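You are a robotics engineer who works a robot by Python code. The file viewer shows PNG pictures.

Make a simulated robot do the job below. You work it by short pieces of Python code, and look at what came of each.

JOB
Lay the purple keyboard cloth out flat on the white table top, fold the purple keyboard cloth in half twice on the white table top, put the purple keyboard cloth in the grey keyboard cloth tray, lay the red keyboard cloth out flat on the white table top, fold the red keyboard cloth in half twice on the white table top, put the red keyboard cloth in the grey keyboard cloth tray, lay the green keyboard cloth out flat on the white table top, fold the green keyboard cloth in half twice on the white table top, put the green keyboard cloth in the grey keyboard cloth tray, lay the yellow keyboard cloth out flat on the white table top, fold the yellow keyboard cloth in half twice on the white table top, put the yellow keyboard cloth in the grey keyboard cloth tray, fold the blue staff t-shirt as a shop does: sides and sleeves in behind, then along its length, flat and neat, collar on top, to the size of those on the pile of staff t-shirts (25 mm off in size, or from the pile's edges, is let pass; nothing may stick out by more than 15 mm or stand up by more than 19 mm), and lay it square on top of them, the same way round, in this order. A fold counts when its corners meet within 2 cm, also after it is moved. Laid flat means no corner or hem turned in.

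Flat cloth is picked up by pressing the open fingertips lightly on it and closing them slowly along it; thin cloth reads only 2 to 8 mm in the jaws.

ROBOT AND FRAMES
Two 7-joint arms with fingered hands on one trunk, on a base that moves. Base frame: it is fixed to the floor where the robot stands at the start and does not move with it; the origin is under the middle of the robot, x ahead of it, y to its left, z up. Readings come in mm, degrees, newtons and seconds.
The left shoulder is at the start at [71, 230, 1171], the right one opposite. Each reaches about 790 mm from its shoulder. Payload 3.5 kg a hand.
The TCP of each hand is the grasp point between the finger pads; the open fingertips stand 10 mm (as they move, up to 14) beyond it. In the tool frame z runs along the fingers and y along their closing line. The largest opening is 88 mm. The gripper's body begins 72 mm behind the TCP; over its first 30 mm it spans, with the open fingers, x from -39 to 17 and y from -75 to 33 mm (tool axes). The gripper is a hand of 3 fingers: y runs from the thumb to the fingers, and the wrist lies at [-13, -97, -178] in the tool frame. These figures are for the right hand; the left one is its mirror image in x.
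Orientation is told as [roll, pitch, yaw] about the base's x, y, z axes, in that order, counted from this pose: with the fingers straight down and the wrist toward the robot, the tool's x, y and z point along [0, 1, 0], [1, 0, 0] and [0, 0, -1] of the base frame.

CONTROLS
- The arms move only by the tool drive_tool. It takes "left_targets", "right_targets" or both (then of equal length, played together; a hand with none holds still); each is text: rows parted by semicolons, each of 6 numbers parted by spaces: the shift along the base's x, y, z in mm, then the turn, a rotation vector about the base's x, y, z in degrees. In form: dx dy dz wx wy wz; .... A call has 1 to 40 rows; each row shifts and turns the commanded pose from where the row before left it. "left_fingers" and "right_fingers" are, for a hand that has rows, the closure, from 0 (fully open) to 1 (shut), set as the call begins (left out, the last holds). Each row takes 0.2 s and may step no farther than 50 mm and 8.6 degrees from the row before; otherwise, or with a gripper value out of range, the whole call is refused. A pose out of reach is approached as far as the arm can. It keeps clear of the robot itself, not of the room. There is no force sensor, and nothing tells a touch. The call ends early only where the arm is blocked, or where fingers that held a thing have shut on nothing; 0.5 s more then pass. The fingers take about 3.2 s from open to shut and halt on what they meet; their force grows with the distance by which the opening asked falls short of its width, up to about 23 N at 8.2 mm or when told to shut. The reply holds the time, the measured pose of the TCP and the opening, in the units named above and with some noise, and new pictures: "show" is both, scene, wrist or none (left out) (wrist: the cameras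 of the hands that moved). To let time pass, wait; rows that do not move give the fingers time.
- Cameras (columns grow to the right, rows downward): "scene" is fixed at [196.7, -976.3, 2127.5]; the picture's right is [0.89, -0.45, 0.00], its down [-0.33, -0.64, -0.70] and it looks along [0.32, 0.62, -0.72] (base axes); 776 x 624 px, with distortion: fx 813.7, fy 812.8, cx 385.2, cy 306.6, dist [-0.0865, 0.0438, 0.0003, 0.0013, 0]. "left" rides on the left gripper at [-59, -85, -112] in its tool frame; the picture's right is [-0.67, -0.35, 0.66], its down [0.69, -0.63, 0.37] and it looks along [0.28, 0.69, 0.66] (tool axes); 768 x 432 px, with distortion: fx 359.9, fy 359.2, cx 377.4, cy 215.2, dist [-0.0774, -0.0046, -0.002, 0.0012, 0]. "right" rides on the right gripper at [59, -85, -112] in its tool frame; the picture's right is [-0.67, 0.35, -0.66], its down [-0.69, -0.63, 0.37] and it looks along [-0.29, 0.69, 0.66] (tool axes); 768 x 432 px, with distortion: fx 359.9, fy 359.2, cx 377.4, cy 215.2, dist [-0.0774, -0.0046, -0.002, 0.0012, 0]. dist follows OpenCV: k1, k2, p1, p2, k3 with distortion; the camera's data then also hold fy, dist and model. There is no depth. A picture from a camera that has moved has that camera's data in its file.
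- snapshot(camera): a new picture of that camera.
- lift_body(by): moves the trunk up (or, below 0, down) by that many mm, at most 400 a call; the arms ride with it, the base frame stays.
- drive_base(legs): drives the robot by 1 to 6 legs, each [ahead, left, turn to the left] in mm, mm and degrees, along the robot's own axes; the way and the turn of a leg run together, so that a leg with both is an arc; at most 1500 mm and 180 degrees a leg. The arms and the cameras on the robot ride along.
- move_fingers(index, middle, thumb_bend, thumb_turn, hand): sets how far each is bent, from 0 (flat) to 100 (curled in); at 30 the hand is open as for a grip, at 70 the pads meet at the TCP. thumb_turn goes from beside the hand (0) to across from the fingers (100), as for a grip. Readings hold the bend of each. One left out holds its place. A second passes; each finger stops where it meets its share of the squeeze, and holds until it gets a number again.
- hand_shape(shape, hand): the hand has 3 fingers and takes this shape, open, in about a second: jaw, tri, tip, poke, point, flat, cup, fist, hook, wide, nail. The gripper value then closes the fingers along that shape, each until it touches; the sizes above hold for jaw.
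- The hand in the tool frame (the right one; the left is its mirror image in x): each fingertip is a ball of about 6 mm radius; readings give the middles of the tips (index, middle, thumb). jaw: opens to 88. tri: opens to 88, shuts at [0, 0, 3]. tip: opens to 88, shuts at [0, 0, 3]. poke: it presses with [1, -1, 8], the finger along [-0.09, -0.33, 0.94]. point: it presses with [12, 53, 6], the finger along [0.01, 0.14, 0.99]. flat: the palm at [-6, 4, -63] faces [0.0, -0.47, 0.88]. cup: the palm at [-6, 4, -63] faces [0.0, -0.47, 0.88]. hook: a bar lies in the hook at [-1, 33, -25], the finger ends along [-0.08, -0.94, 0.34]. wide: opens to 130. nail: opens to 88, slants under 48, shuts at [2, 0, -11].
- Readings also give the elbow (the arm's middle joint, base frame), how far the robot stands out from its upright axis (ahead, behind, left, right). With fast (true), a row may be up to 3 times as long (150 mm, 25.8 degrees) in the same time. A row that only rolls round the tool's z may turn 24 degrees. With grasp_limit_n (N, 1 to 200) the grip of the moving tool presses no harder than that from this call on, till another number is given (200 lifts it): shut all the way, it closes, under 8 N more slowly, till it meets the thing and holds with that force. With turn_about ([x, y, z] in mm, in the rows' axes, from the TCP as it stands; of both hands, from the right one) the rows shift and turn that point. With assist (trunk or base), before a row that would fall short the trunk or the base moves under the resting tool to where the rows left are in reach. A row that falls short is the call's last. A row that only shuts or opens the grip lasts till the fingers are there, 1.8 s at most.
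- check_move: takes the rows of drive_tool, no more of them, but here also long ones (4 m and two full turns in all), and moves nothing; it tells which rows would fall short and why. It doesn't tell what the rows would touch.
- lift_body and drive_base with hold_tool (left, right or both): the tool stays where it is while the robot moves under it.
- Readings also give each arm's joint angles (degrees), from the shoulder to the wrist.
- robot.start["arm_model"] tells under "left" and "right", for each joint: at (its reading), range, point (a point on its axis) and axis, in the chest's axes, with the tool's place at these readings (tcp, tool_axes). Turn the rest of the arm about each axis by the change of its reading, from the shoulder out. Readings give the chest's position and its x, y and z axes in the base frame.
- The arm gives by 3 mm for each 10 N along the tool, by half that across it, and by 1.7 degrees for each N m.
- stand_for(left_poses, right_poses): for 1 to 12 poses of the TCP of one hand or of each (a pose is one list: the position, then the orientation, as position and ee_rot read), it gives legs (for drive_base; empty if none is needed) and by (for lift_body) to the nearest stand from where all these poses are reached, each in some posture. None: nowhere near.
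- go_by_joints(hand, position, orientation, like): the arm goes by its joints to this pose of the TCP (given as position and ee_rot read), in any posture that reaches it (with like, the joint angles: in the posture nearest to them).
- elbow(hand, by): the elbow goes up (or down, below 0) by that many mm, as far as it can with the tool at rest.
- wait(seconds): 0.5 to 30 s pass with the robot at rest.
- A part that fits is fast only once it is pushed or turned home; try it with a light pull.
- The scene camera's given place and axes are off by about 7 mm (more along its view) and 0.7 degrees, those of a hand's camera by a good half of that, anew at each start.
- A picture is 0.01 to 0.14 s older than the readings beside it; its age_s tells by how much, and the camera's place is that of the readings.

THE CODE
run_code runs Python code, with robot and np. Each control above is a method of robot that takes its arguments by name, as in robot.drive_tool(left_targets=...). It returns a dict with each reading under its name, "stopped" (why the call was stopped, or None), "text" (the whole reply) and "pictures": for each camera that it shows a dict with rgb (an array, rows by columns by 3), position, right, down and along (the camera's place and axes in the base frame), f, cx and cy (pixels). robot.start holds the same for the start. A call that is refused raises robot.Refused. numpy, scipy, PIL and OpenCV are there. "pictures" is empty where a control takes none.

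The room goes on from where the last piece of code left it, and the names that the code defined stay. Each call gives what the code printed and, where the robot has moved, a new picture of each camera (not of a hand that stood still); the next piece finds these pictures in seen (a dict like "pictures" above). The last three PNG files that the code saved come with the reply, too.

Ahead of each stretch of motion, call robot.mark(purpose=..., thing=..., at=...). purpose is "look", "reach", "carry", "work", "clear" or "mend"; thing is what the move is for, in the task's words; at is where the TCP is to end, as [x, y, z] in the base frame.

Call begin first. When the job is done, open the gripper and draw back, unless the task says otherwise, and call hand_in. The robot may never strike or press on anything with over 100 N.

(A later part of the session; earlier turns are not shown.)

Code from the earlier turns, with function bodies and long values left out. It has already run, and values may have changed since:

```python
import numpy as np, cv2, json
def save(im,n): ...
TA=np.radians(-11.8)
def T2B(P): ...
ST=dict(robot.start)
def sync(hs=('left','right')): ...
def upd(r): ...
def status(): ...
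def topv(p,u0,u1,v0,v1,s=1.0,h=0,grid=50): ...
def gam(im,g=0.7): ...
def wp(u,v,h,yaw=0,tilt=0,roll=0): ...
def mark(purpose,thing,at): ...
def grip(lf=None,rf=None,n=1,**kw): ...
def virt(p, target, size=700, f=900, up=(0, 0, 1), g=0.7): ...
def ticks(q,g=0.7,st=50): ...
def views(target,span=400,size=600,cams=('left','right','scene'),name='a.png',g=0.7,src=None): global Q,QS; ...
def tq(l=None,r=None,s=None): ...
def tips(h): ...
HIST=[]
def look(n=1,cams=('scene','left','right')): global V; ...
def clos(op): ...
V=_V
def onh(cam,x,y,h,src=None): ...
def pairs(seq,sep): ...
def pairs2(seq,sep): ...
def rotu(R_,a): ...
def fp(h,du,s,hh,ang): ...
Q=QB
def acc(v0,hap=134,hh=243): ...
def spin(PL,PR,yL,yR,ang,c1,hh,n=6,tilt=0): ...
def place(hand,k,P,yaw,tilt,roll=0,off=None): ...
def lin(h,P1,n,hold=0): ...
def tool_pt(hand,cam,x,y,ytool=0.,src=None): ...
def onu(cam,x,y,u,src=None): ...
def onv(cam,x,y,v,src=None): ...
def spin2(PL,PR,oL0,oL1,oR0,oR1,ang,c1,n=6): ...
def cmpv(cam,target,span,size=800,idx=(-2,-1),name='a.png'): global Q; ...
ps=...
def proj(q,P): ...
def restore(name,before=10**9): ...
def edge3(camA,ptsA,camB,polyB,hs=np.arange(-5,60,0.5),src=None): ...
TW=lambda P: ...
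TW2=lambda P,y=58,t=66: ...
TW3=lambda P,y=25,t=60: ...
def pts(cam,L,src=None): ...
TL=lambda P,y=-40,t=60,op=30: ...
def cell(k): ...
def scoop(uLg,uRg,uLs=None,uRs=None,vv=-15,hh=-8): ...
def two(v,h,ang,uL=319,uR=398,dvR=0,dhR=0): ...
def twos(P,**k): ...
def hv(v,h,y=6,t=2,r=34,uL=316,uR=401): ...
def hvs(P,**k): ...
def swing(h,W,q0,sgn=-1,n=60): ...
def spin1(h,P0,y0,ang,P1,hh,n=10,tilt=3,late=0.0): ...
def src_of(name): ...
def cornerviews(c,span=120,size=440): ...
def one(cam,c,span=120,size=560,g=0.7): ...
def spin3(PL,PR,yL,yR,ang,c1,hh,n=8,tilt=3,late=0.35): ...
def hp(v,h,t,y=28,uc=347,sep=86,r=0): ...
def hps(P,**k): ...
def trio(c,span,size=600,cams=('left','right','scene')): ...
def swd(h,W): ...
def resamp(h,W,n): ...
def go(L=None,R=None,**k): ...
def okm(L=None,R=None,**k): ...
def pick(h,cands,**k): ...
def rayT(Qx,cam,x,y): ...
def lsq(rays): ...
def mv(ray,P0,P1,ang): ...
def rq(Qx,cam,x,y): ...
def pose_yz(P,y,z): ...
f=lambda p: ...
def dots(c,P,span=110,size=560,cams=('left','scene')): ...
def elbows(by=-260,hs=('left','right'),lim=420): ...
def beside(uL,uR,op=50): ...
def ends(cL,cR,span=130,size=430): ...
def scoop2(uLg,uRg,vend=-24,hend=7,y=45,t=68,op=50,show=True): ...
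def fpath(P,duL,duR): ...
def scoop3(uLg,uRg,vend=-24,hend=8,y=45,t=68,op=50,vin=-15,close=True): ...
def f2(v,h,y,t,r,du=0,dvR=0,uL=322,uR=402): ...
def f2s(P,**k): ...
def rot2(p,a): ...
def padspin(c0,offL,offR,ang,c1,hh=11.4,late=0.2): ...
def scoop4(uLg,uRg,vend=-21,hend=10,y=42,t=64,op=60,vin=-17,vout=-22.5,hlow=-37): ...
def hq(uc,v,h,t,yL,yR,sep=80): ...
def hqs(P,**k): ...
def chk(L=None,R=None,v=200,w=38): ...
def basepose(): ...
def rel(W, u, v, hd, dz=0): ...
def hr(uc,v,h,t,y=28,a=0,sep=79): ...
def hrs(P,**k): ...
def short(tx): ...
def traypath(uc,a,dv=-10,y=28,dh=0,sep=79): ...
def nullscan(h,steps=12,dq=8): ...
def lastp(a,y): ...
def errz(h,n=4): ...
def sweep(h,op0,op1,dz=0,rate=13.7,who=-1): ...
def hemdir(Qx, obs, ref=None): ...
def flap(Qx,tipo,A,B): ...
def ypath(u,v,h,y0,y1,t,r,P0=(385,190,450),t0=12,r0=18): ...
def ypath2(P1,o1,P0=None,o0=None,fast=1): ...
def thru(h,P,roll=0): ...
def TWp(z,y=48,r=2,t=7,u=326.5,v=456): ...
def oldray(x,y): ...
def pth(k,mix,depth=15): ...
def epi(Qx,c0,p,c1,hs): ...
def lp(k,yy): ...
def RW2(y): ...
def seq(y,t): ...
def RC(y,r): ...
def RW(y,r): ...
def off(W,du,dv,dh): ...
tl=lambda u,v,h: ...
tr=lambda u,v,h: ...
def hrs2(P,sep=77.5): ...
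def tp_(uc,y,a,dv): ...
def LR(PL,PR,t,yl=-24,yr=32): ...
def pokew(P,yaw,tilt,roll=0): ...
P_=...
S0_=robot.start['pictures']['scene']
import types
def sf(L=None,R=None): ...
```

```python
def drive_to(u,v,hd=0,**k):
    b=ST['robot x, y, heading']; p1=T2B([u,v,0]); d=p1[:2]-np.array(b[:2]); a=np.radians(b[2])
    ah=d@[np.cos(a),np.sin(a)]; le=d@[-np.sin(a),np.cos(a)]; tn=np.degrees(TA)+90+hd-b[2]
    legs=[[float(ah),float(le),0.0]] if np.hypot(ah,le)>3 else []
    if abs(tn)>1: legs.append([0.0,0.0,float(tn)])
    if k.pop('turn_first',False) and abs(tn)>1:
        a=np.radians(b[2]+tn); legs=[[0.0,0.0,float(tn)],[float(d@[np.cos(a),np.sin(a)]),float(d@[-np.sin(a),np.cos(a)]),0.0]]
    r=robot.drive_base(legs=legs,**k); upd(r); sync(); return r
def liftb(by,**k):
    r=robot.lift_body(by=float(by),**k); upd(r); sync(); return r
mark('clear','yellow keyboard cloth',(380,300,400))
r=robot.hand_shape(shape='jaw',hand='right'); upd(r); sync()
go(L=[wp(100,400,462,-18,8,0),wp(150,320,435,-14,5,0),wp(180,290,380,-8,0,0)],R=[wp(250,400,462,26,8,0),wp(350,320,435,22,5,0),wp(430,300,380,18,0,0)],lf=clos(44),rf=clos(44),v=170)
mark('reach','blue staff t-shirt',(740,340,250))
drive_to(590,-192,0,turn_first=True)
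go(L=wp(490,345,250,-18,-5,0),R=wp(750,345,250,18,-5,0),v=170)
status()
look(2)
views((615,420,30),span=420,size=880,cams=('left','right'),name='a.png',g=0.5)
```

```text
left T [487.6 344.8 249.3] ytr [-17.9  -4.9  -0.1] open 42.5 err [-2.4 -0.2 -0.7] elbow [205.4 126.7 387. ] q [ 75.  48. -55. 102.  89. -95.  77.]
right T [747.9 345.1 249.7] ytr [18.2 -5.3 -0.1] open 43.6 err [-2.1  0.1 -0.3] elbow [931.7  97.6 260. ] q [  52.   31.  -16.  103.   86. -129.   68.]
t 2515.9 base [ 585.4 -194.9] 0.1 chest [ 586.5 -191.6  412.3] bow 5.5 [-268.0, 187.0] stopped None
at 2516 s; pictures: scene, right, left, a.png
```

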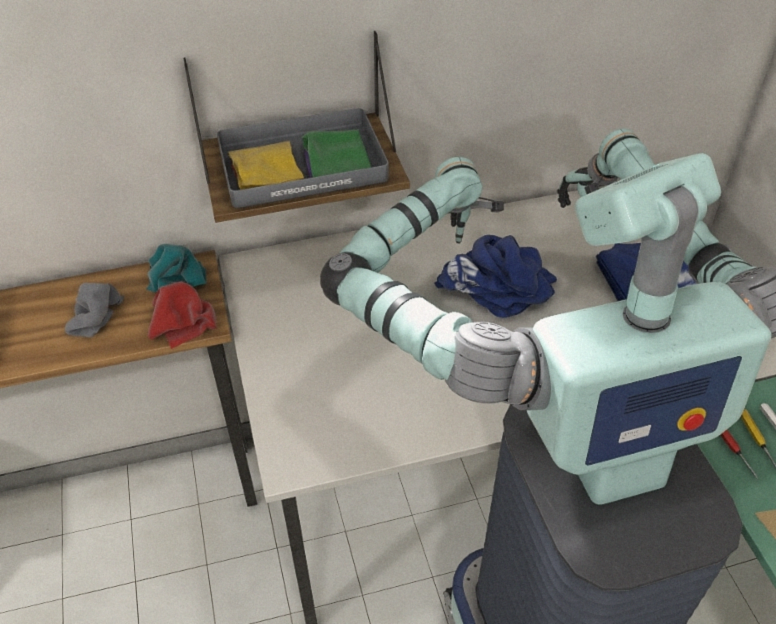

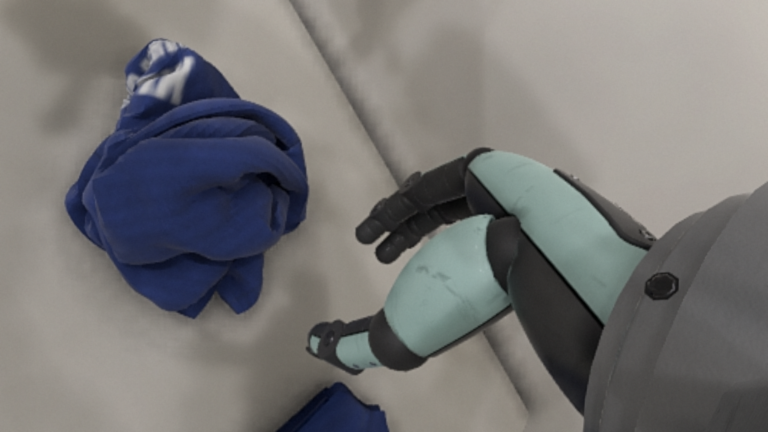

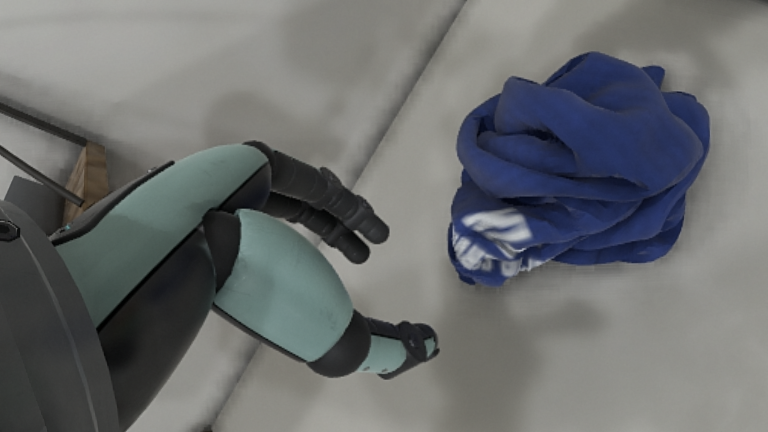

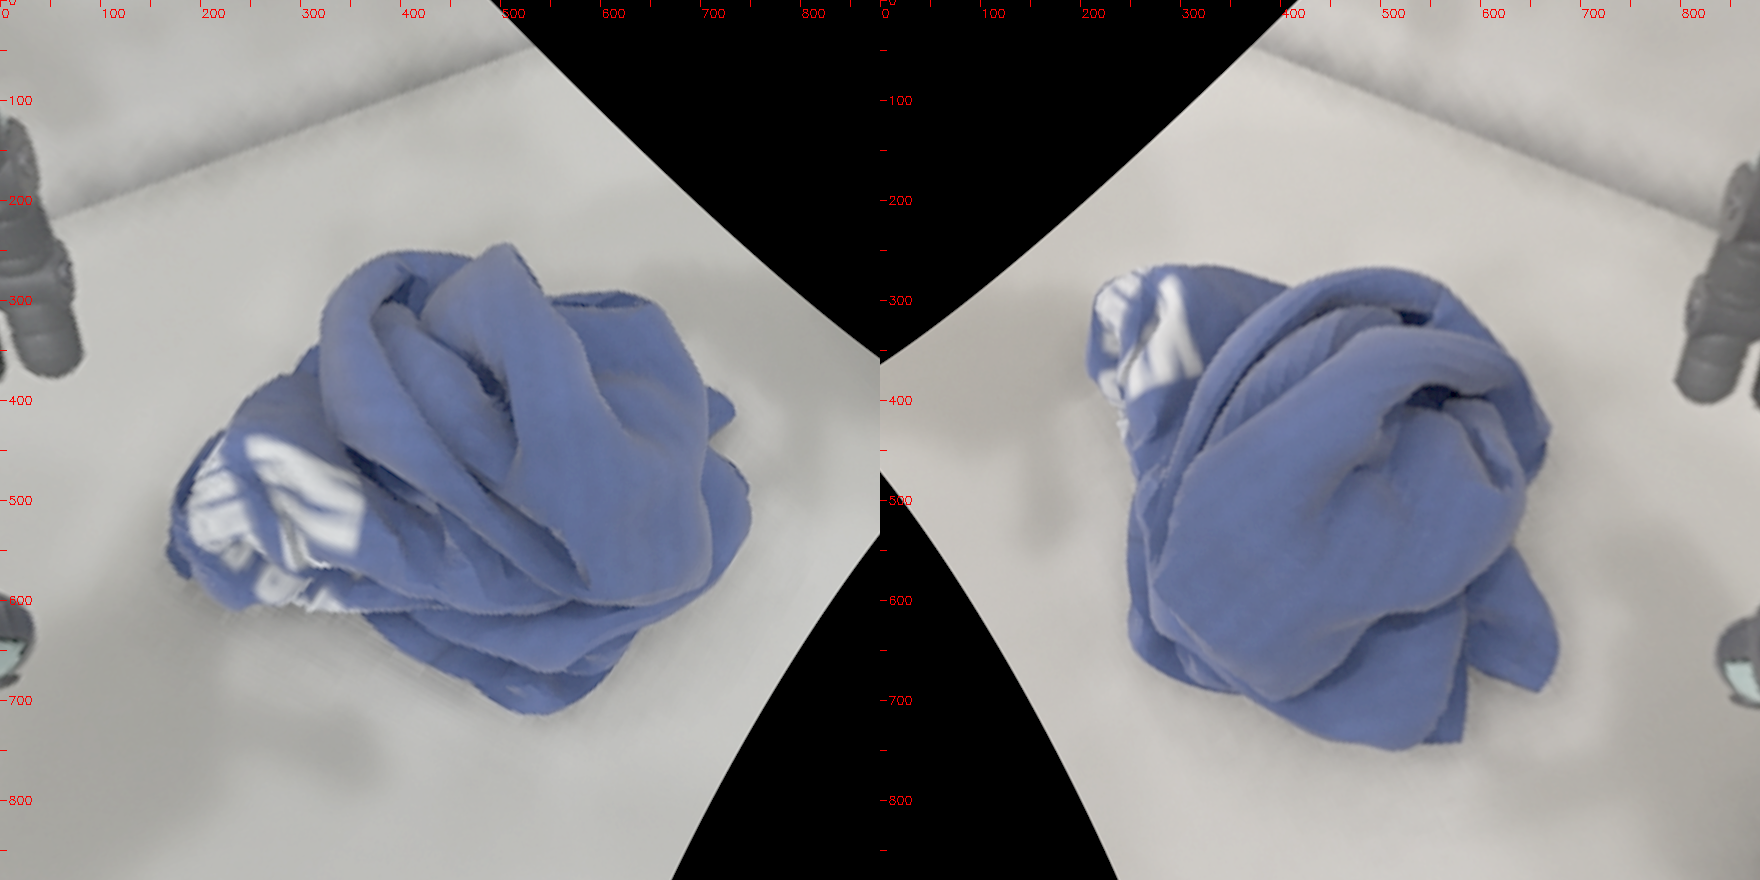

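```python
import cv2
def enh(img,lo=None,hi=None):
    a=img.astype(float); g=a[...,2]*0.6+a[...,1]*0.3+a[...,0]*0.1
    m=(a[...,2]>a[...,0]*1.35+4)
    if m.sum()<200: return img
    lo=np.percentile(g[m],1) if lo is None else lo; hi=np.percentile(g[m],99.5) if hi is None else hi
    y=np.clip((g-lo)/(hi-lo),0,1)*215+15
    o=np.stack([y*0.75,y*0.85,y],-1)
    mm=cv2.GaussianBlur((a[...,2]>a[...,0]*1.2+3).astype(float),(0,0),1.0)[...,None]
    return (o*mm+(1-mm)*np.clip(a*np.array([1.15,1.1,0.95]),0,255)).astype(np.uint8)
def eviews(target,span=400,size=600,cams=('left','right','scene'),name='a.png',src=None,ret=False):
    global Q,QS
    src=src or V; Q={}; QS=size; ims=[]
    for c in cams:
        d=np.linalg.norm(T2B(target)-src[c]['position']); Q[c]=virt(src[c],target,size,size*d/span)
        q=dict(Q[c]); q['rgb']=enh(q['rgb']); ims.append(ticks(q,1.0))
    im=np.hstack(ims)
    if ret: return im
    save(im,name)
look(4)
eviews((610,420,40),span=320,size=880,cams=('left','right'),name='a.png')
eviews((610,420,40),span=340,size=800,cams=('scene',),name='b.png')
eviews((610,420,40),span=320,size=880,cams=('left','right','scene'),ret=True);
```

```text
at 2516 s; pictures: a.png, b.png
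```

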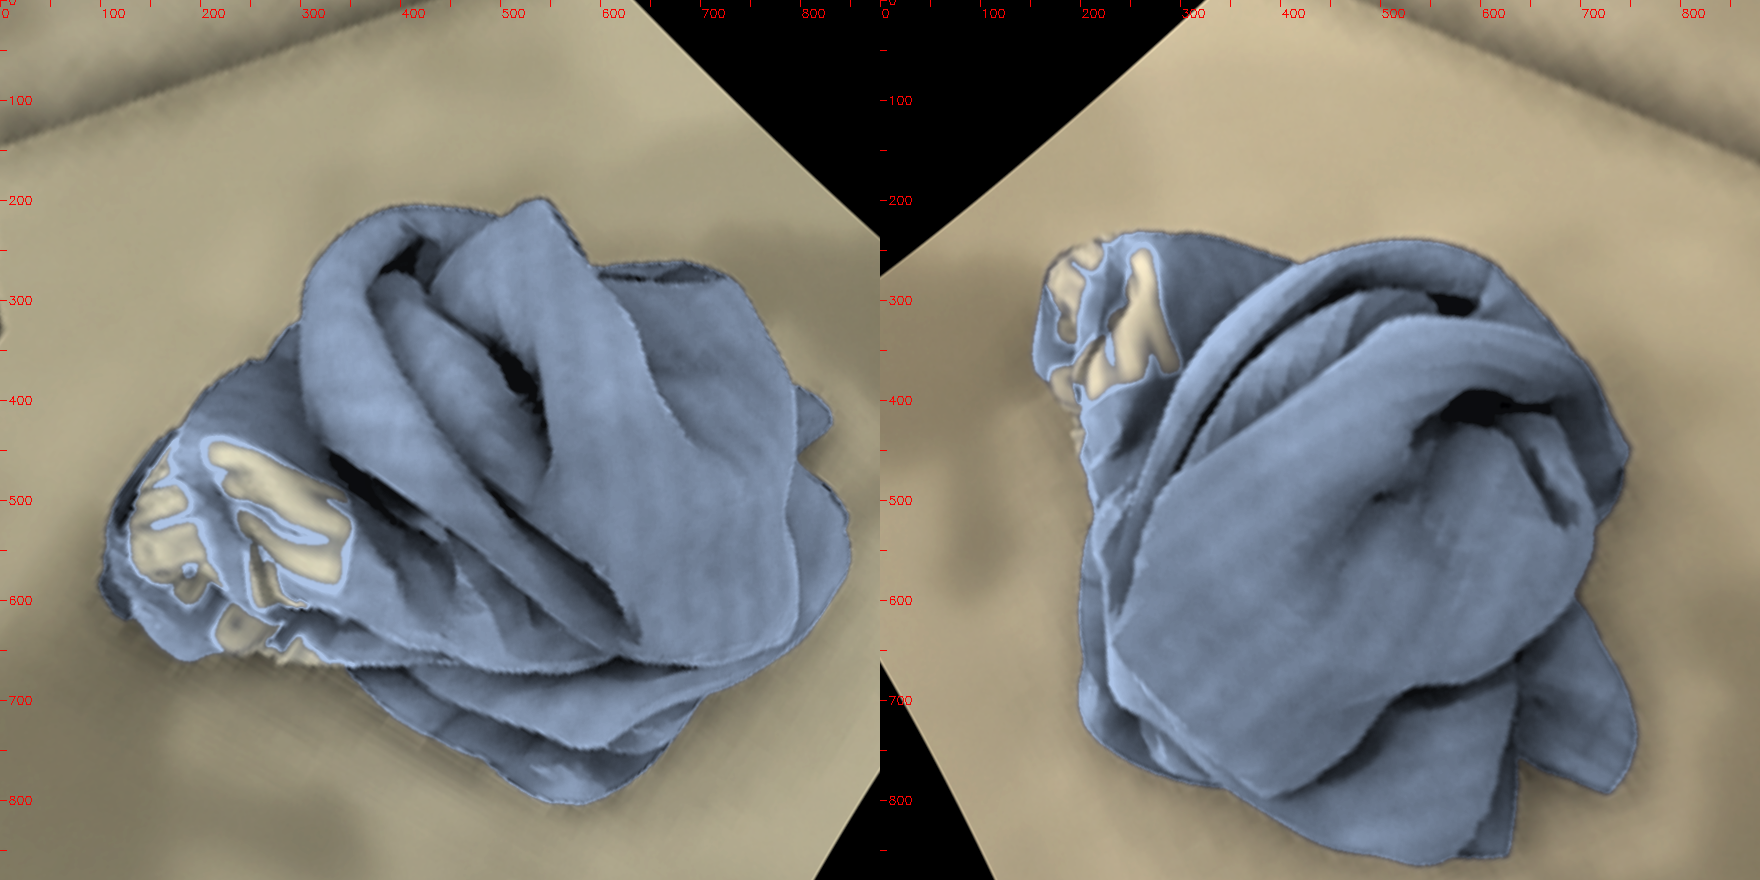

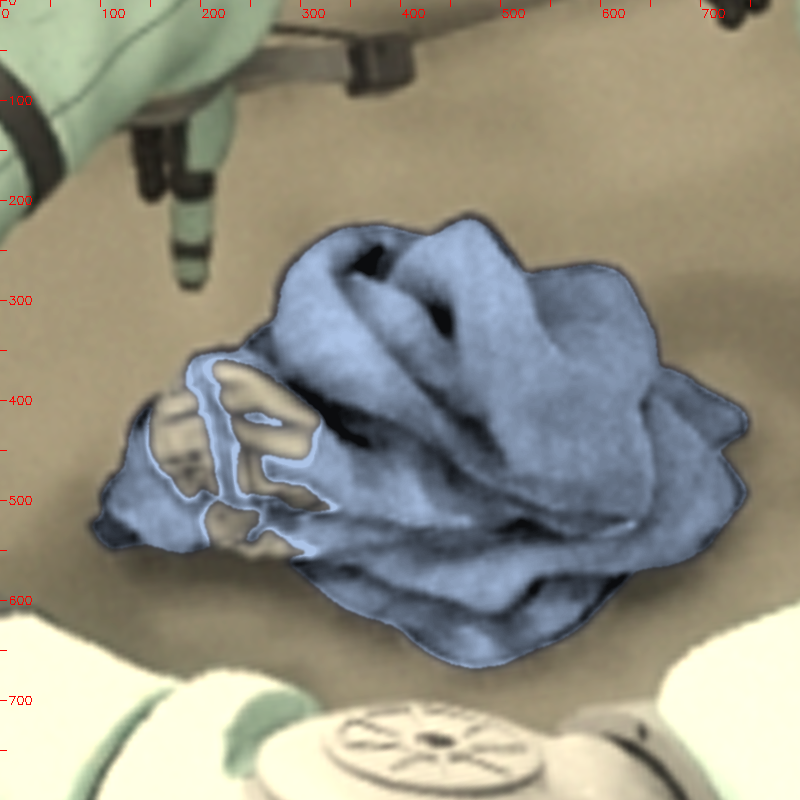

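```python
k_=880/800*340/320
sx=lambda x,y:(440+(x-400)*k_,440+(y-400)*k_)
print('tip',tq(l=(112,605),s=sx(103,535)))
print('X top',tq(l=(208,445),r=(262,252),s=sx(218,365)))
print('X bot',tq(l=(345,500),r=(298,368),s=sx(320,425)))
print('peak',tq(l=(540,200),s=sx(470,215)))
print('corner',onh('right',630,855,3,Q),onh('right',730,790,5,Q))
mark('reach','blue staff t-shirt',(478,405,20))
go(L=wp(440,385,120,-25,15,0),R=wp(660,340,200,35,5,0),lf=clos(60),v=170)
look(3)
eviews((490,410,25),span=170,size=880,cams=('left','right'),name='a.png')
```

```text
tip (array([478.5, 434.6,   1.7]), [1.1, 1.1])
X top (array([531.3, 428.3,  85.7]), [1.5, 0.6, 1.0])
X bot (array([563.3, 401.6,  65.1]), [2.1, 3.9, 3.6])
peak (array([663.3, 455.1, 100.4]), [4.3, 4.3])
corner [736.2 339.    3. ] [754.8 375.1   5. ]
at 2518 s; pictures: scene, right, left, a.png
```

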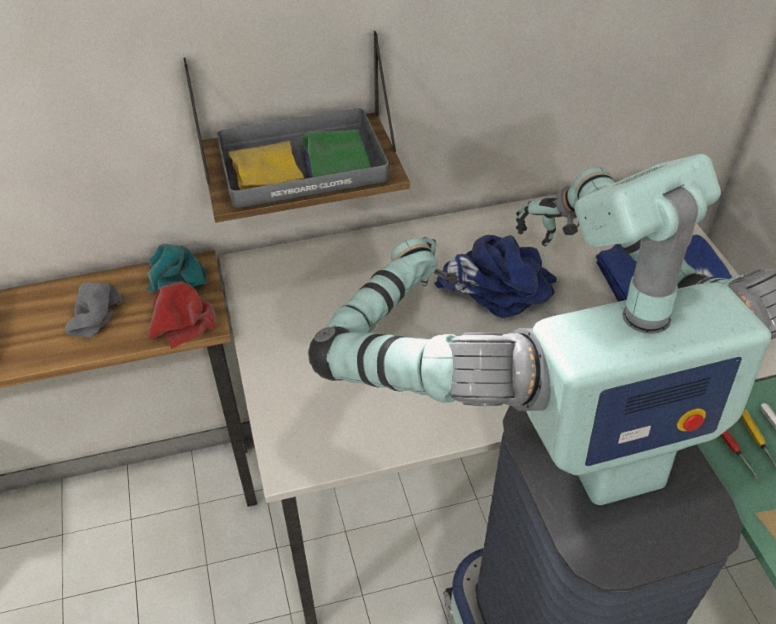

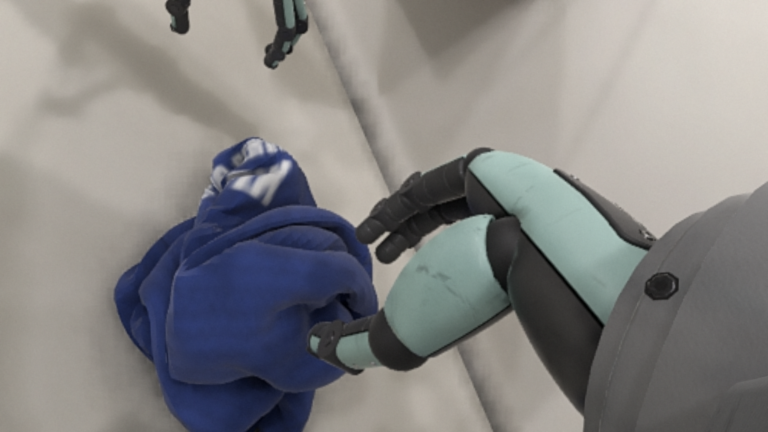

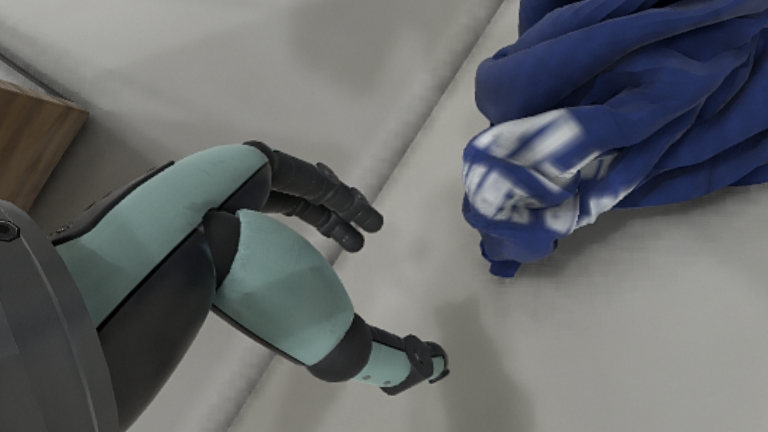

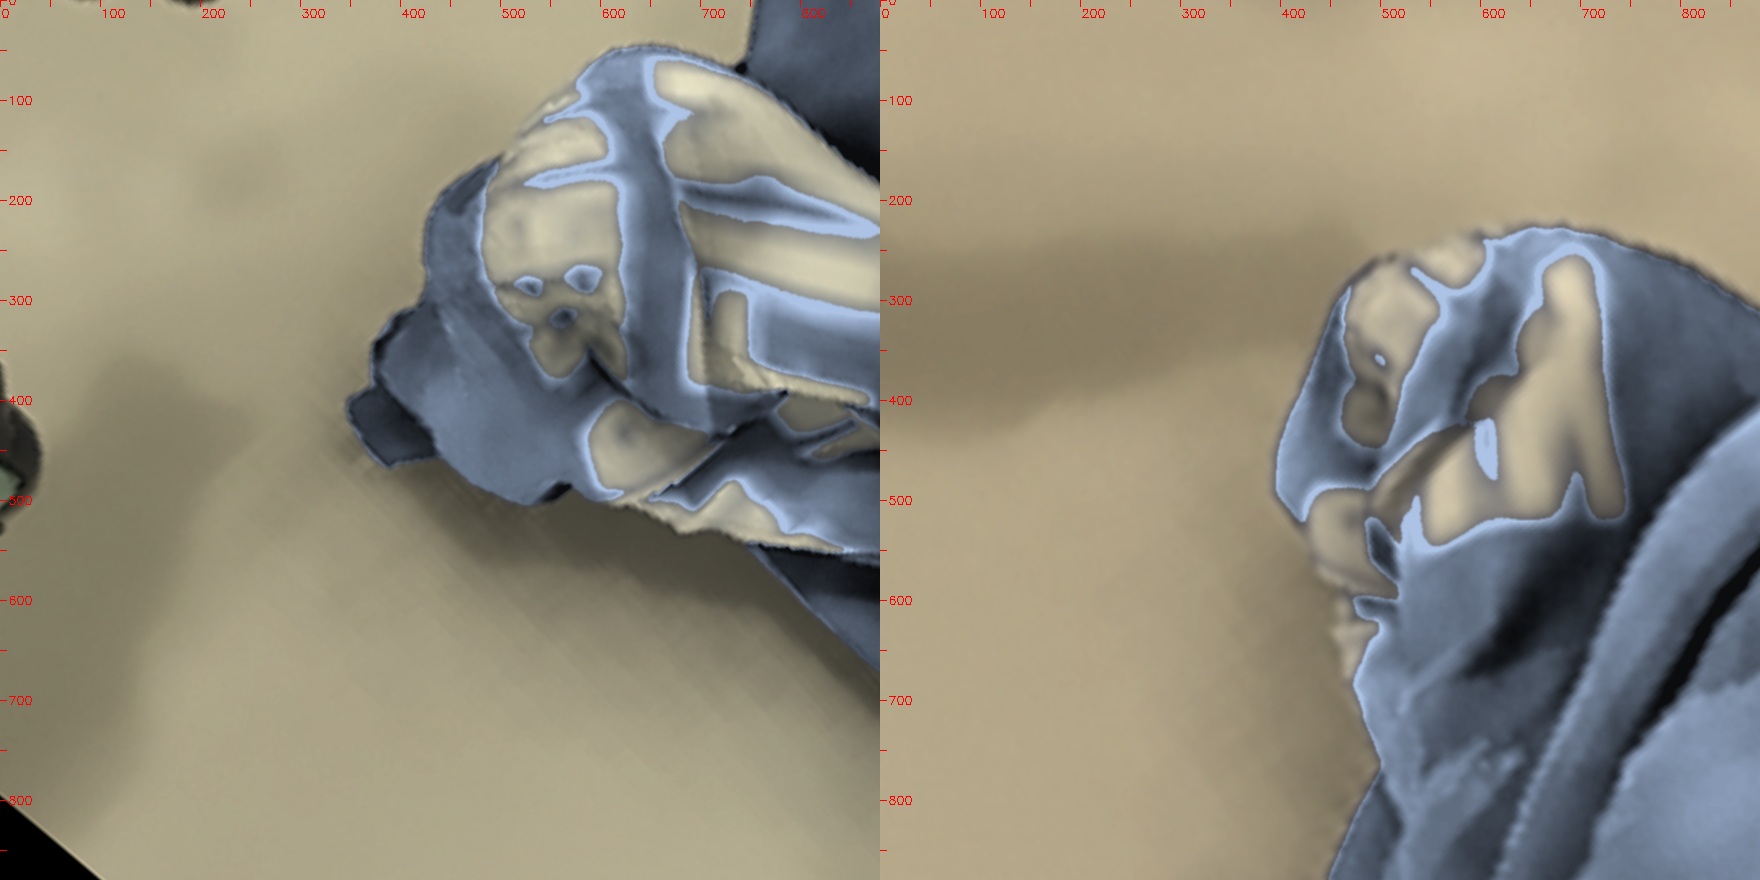

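```python
G=wp(490,434,12.5,-8,2,-22)
go(L=[wp(462,425,75,-14,6,-15),wp(480,433,34,-8,2,-22),G],lf=clos(72),v=[130,90,50],hold=1)
look(1); A=eviews((490,430,25),span=200,size=560,ret=True)
grip(lf=1.0,n=2)
print(ST['left_opening'],tips('left'))
look(1); B=eviews((490,430,25),span=200,size=560,ret=True)
mark('work','blue staff t-shirt',(470,330,200))
go(L=[wp(478,420,50,-8,4,-20),wp(460,370,130,-12,10,-12)],v=90,hold=1)
print(ST['left_opening'])
look(1); C=eviews((490,390,80),span=320,size=560,ret=True)
save(np.vstack([A,B,C]),'a.png')
```

```text
0.0 [[494.5 435.1  10.7]
 [480.6 435.4   8. ]
 [487.8 425.    9.5]]
0.0
at 2528 s; pictures: scene, left, a.png
```

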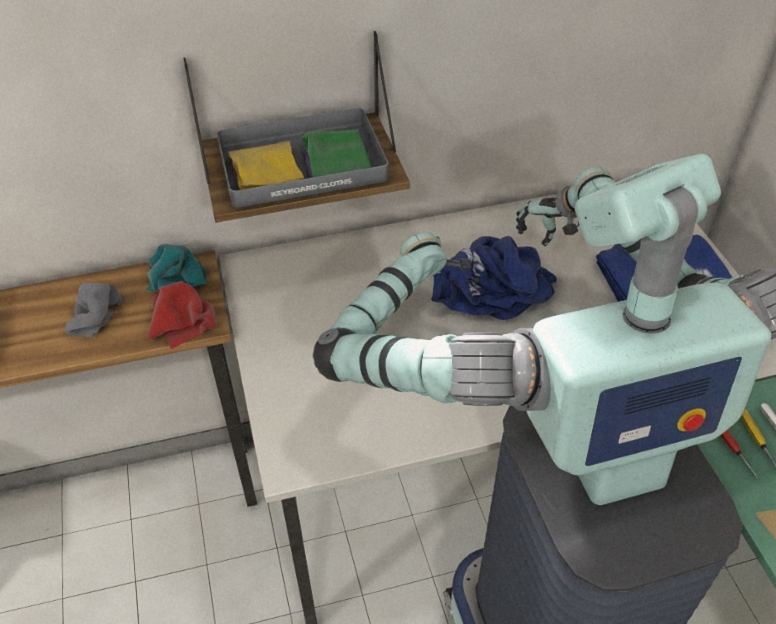

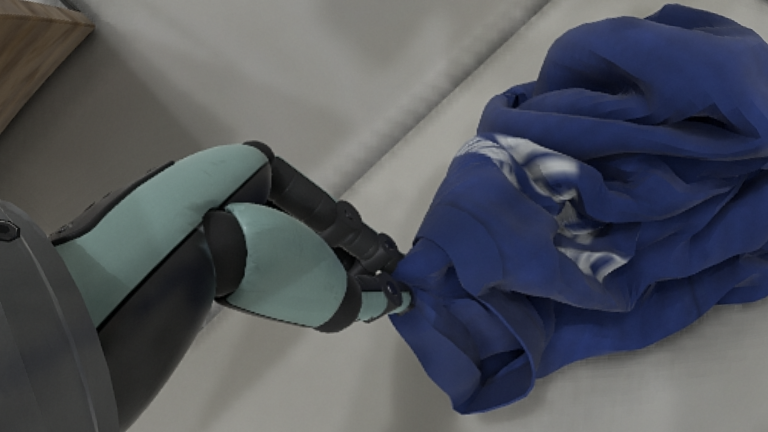

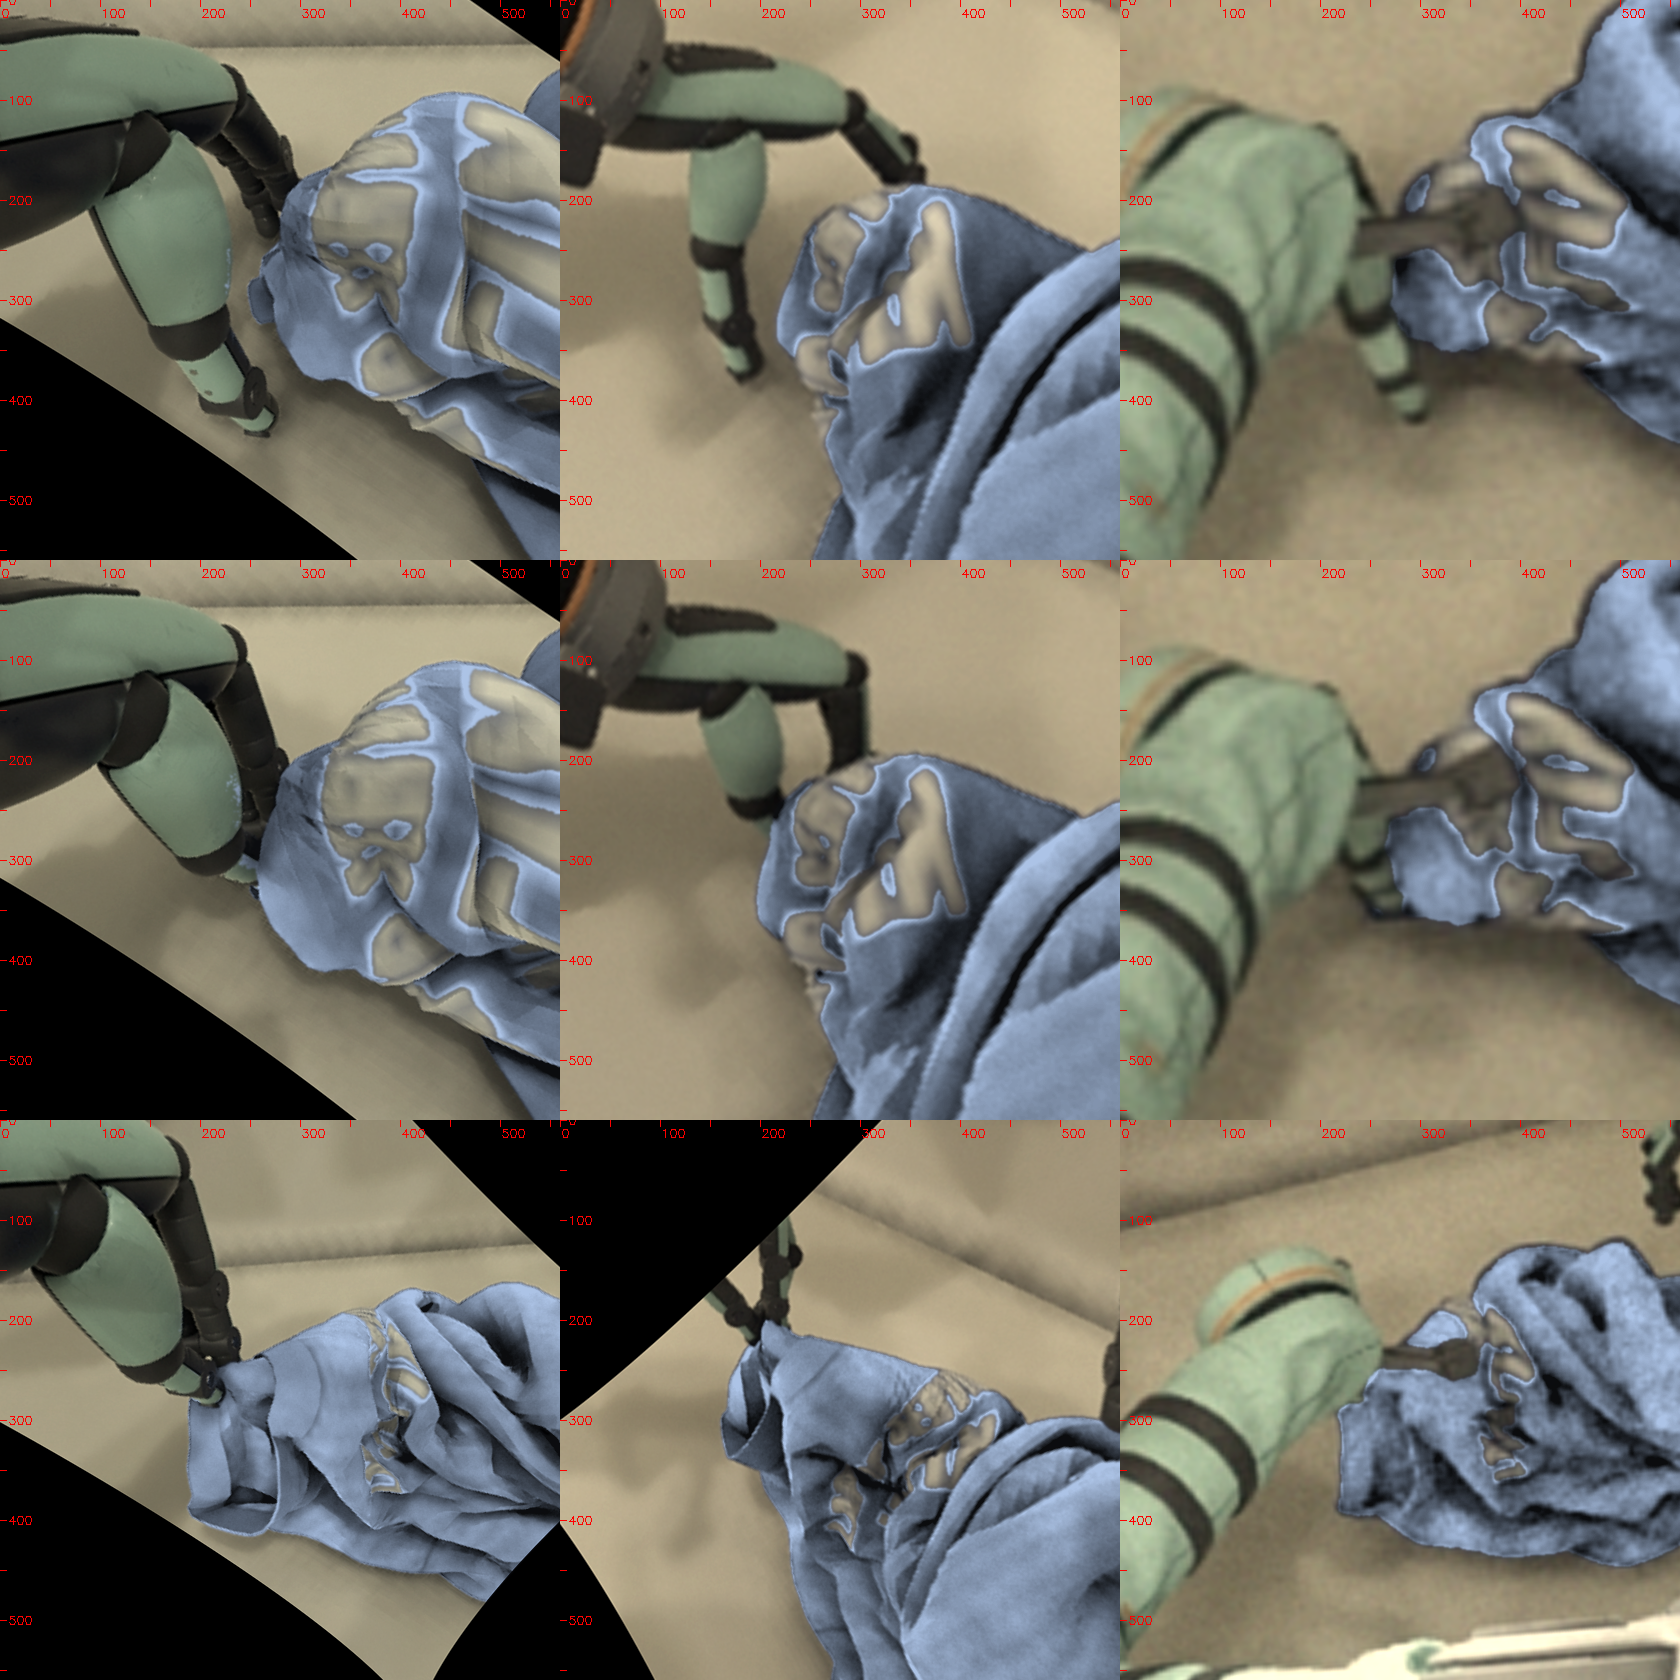

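```python
mark('work','blue staff t-shirt',(560,270,800))
go(L=[wp(490,330,280,-20,15,-5),wp(540,290,470,-28,25,0)],R=[wp(760,280,270,45,15,0),wp(800,200,330,62,25,0)],v=170)
print(ST['left_opening'])
look(1); A=eviews((580,330,250),span=650,size=590,ret=True)
liftb(187)
go(L=wp(560,270,810,-30,38,0),v=150,hold=2)
upd(robot.wait(seconds=1.5)); status()
look(2); B=eviews((560,270,450),span=900,size=590,ret=True)
save(np.vstack([A,B]),'a.png')
```

```text
0.0
left T [559.4 269.6 810.9] ytr [-30.  38.  -0.] open 0.0 err [-0.6 -0.4  0.9] elbow [212.2  75.  743. ] q [102.  55. -44. 106.  88. -83.  76.]
right T [798.4 199.9 516.5] ytr [62.  25.1 -0.1] open 43.6 err [ 0.3 -0.3  1.3] elbow [1101.7  -80.4  522. ] q [ 22.  70.  -3. 123. 123. -65.  -4.]
t 2539.9 base [ 585.4 -194.9] 0.1 chest [ 587.8 -221.4  600. ] bow 0.1 [-455.0, 0.0] stopped None
at 2540 s; pictures: scene, right, left, a.png
```

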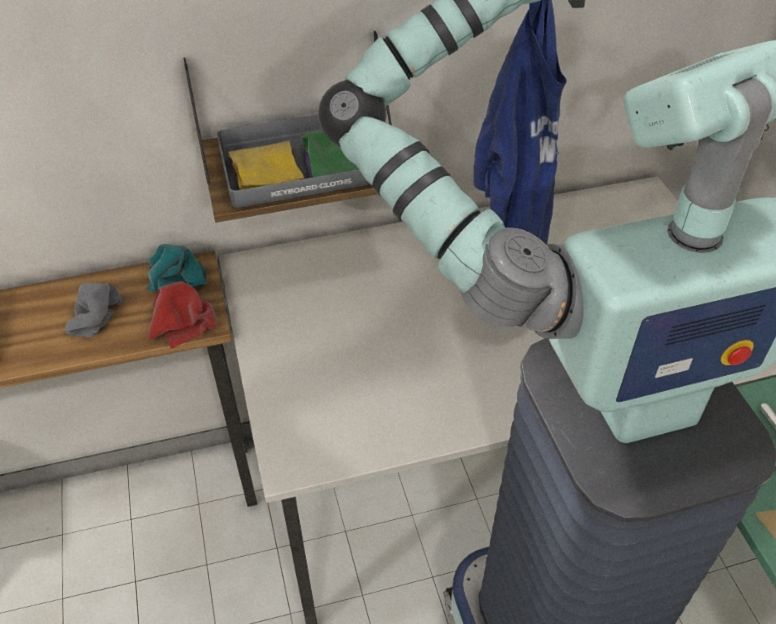

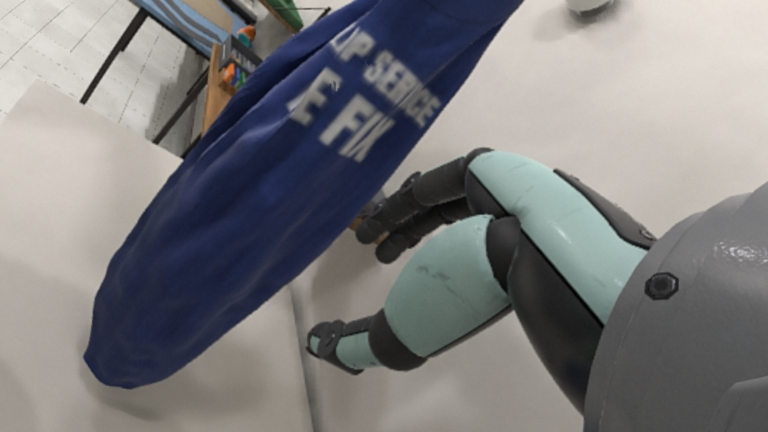

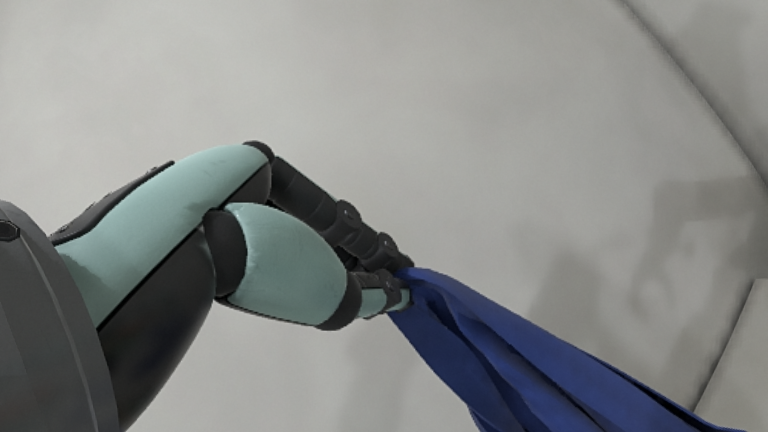

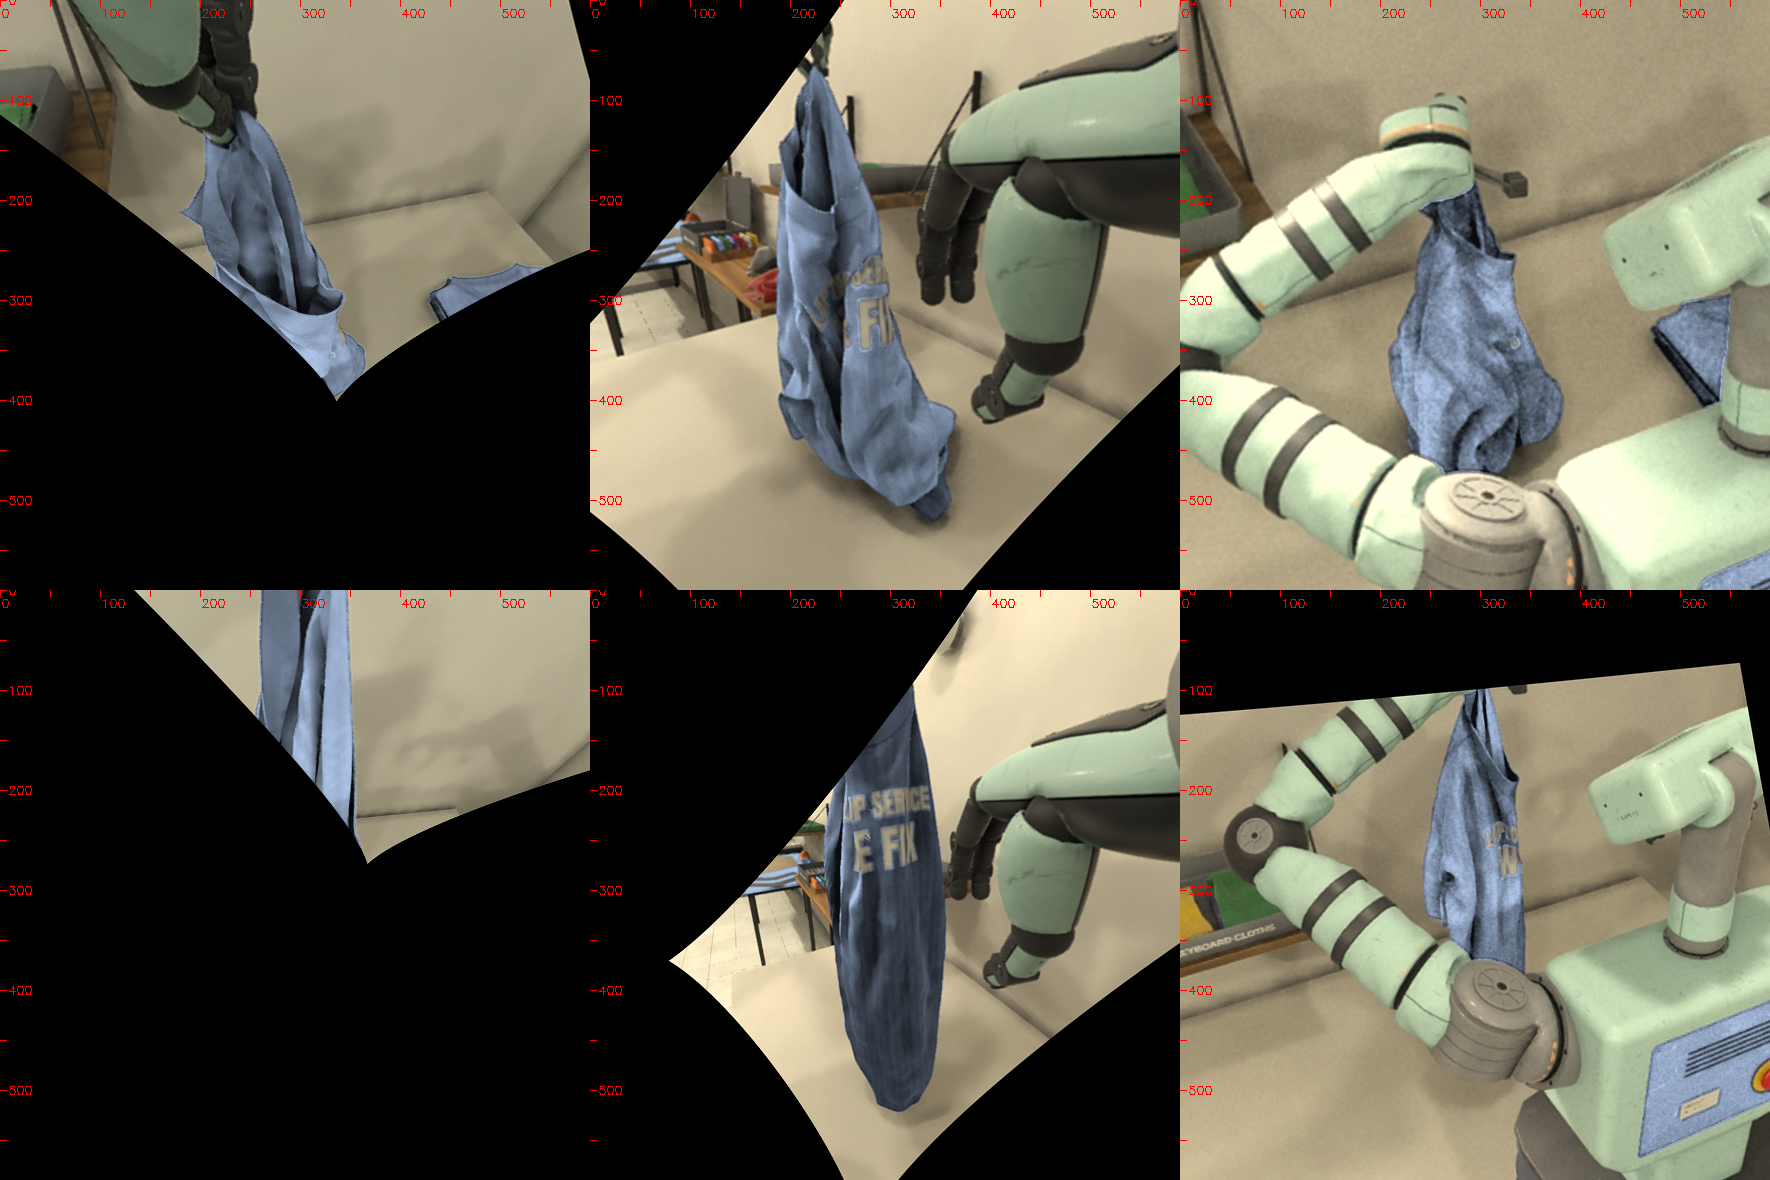

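```python
mark('work','blue staff t-shirt',(520,250,810))
Lt=[wp(540,260,810,-65,30,0),wp(520,250,810,-100,25,0)]
Rt=[wp(800,215,560,60,30,0),wp(790,230,600,58,35,0)]
print(chk(Lt,Rt,100,30)[:2])
go(L=Lt,R=Rt,v=100,w=30,hold=2)
upd(robot.wait(seconds=2.5)); status()
look(3)
eviews((520,250,560),span=620,size=880,cams=('right','scene'),name='a.png')
```

```text
(True, 13)
left T [519.4 250.3 811.2] ytr [-99.8  24.9  -0.1] open 0.0 err [-0.6  0.3  1.2] elbow [282.8 113.2 718. ] q [  99.   38.  -22.   54.  164. -123.    7.]
right T [790.3 229.6 601.8] ytr [58.2 34.8  0.2] open 43.6 err [ 0.3 -0.4  1.8] elbow [1096.8  -51.8  542. ] q [ 32.  70.  -2. 118. 124. -61.   1.]
t 2546.2 base [ 585.4 -194.9] 0.1 chest [ 587.8 -220.7  599.9] bow 0.1 [-455.0, 0.0] stopped None
at 2546 s; pictures: scene, right, left, a.png
```

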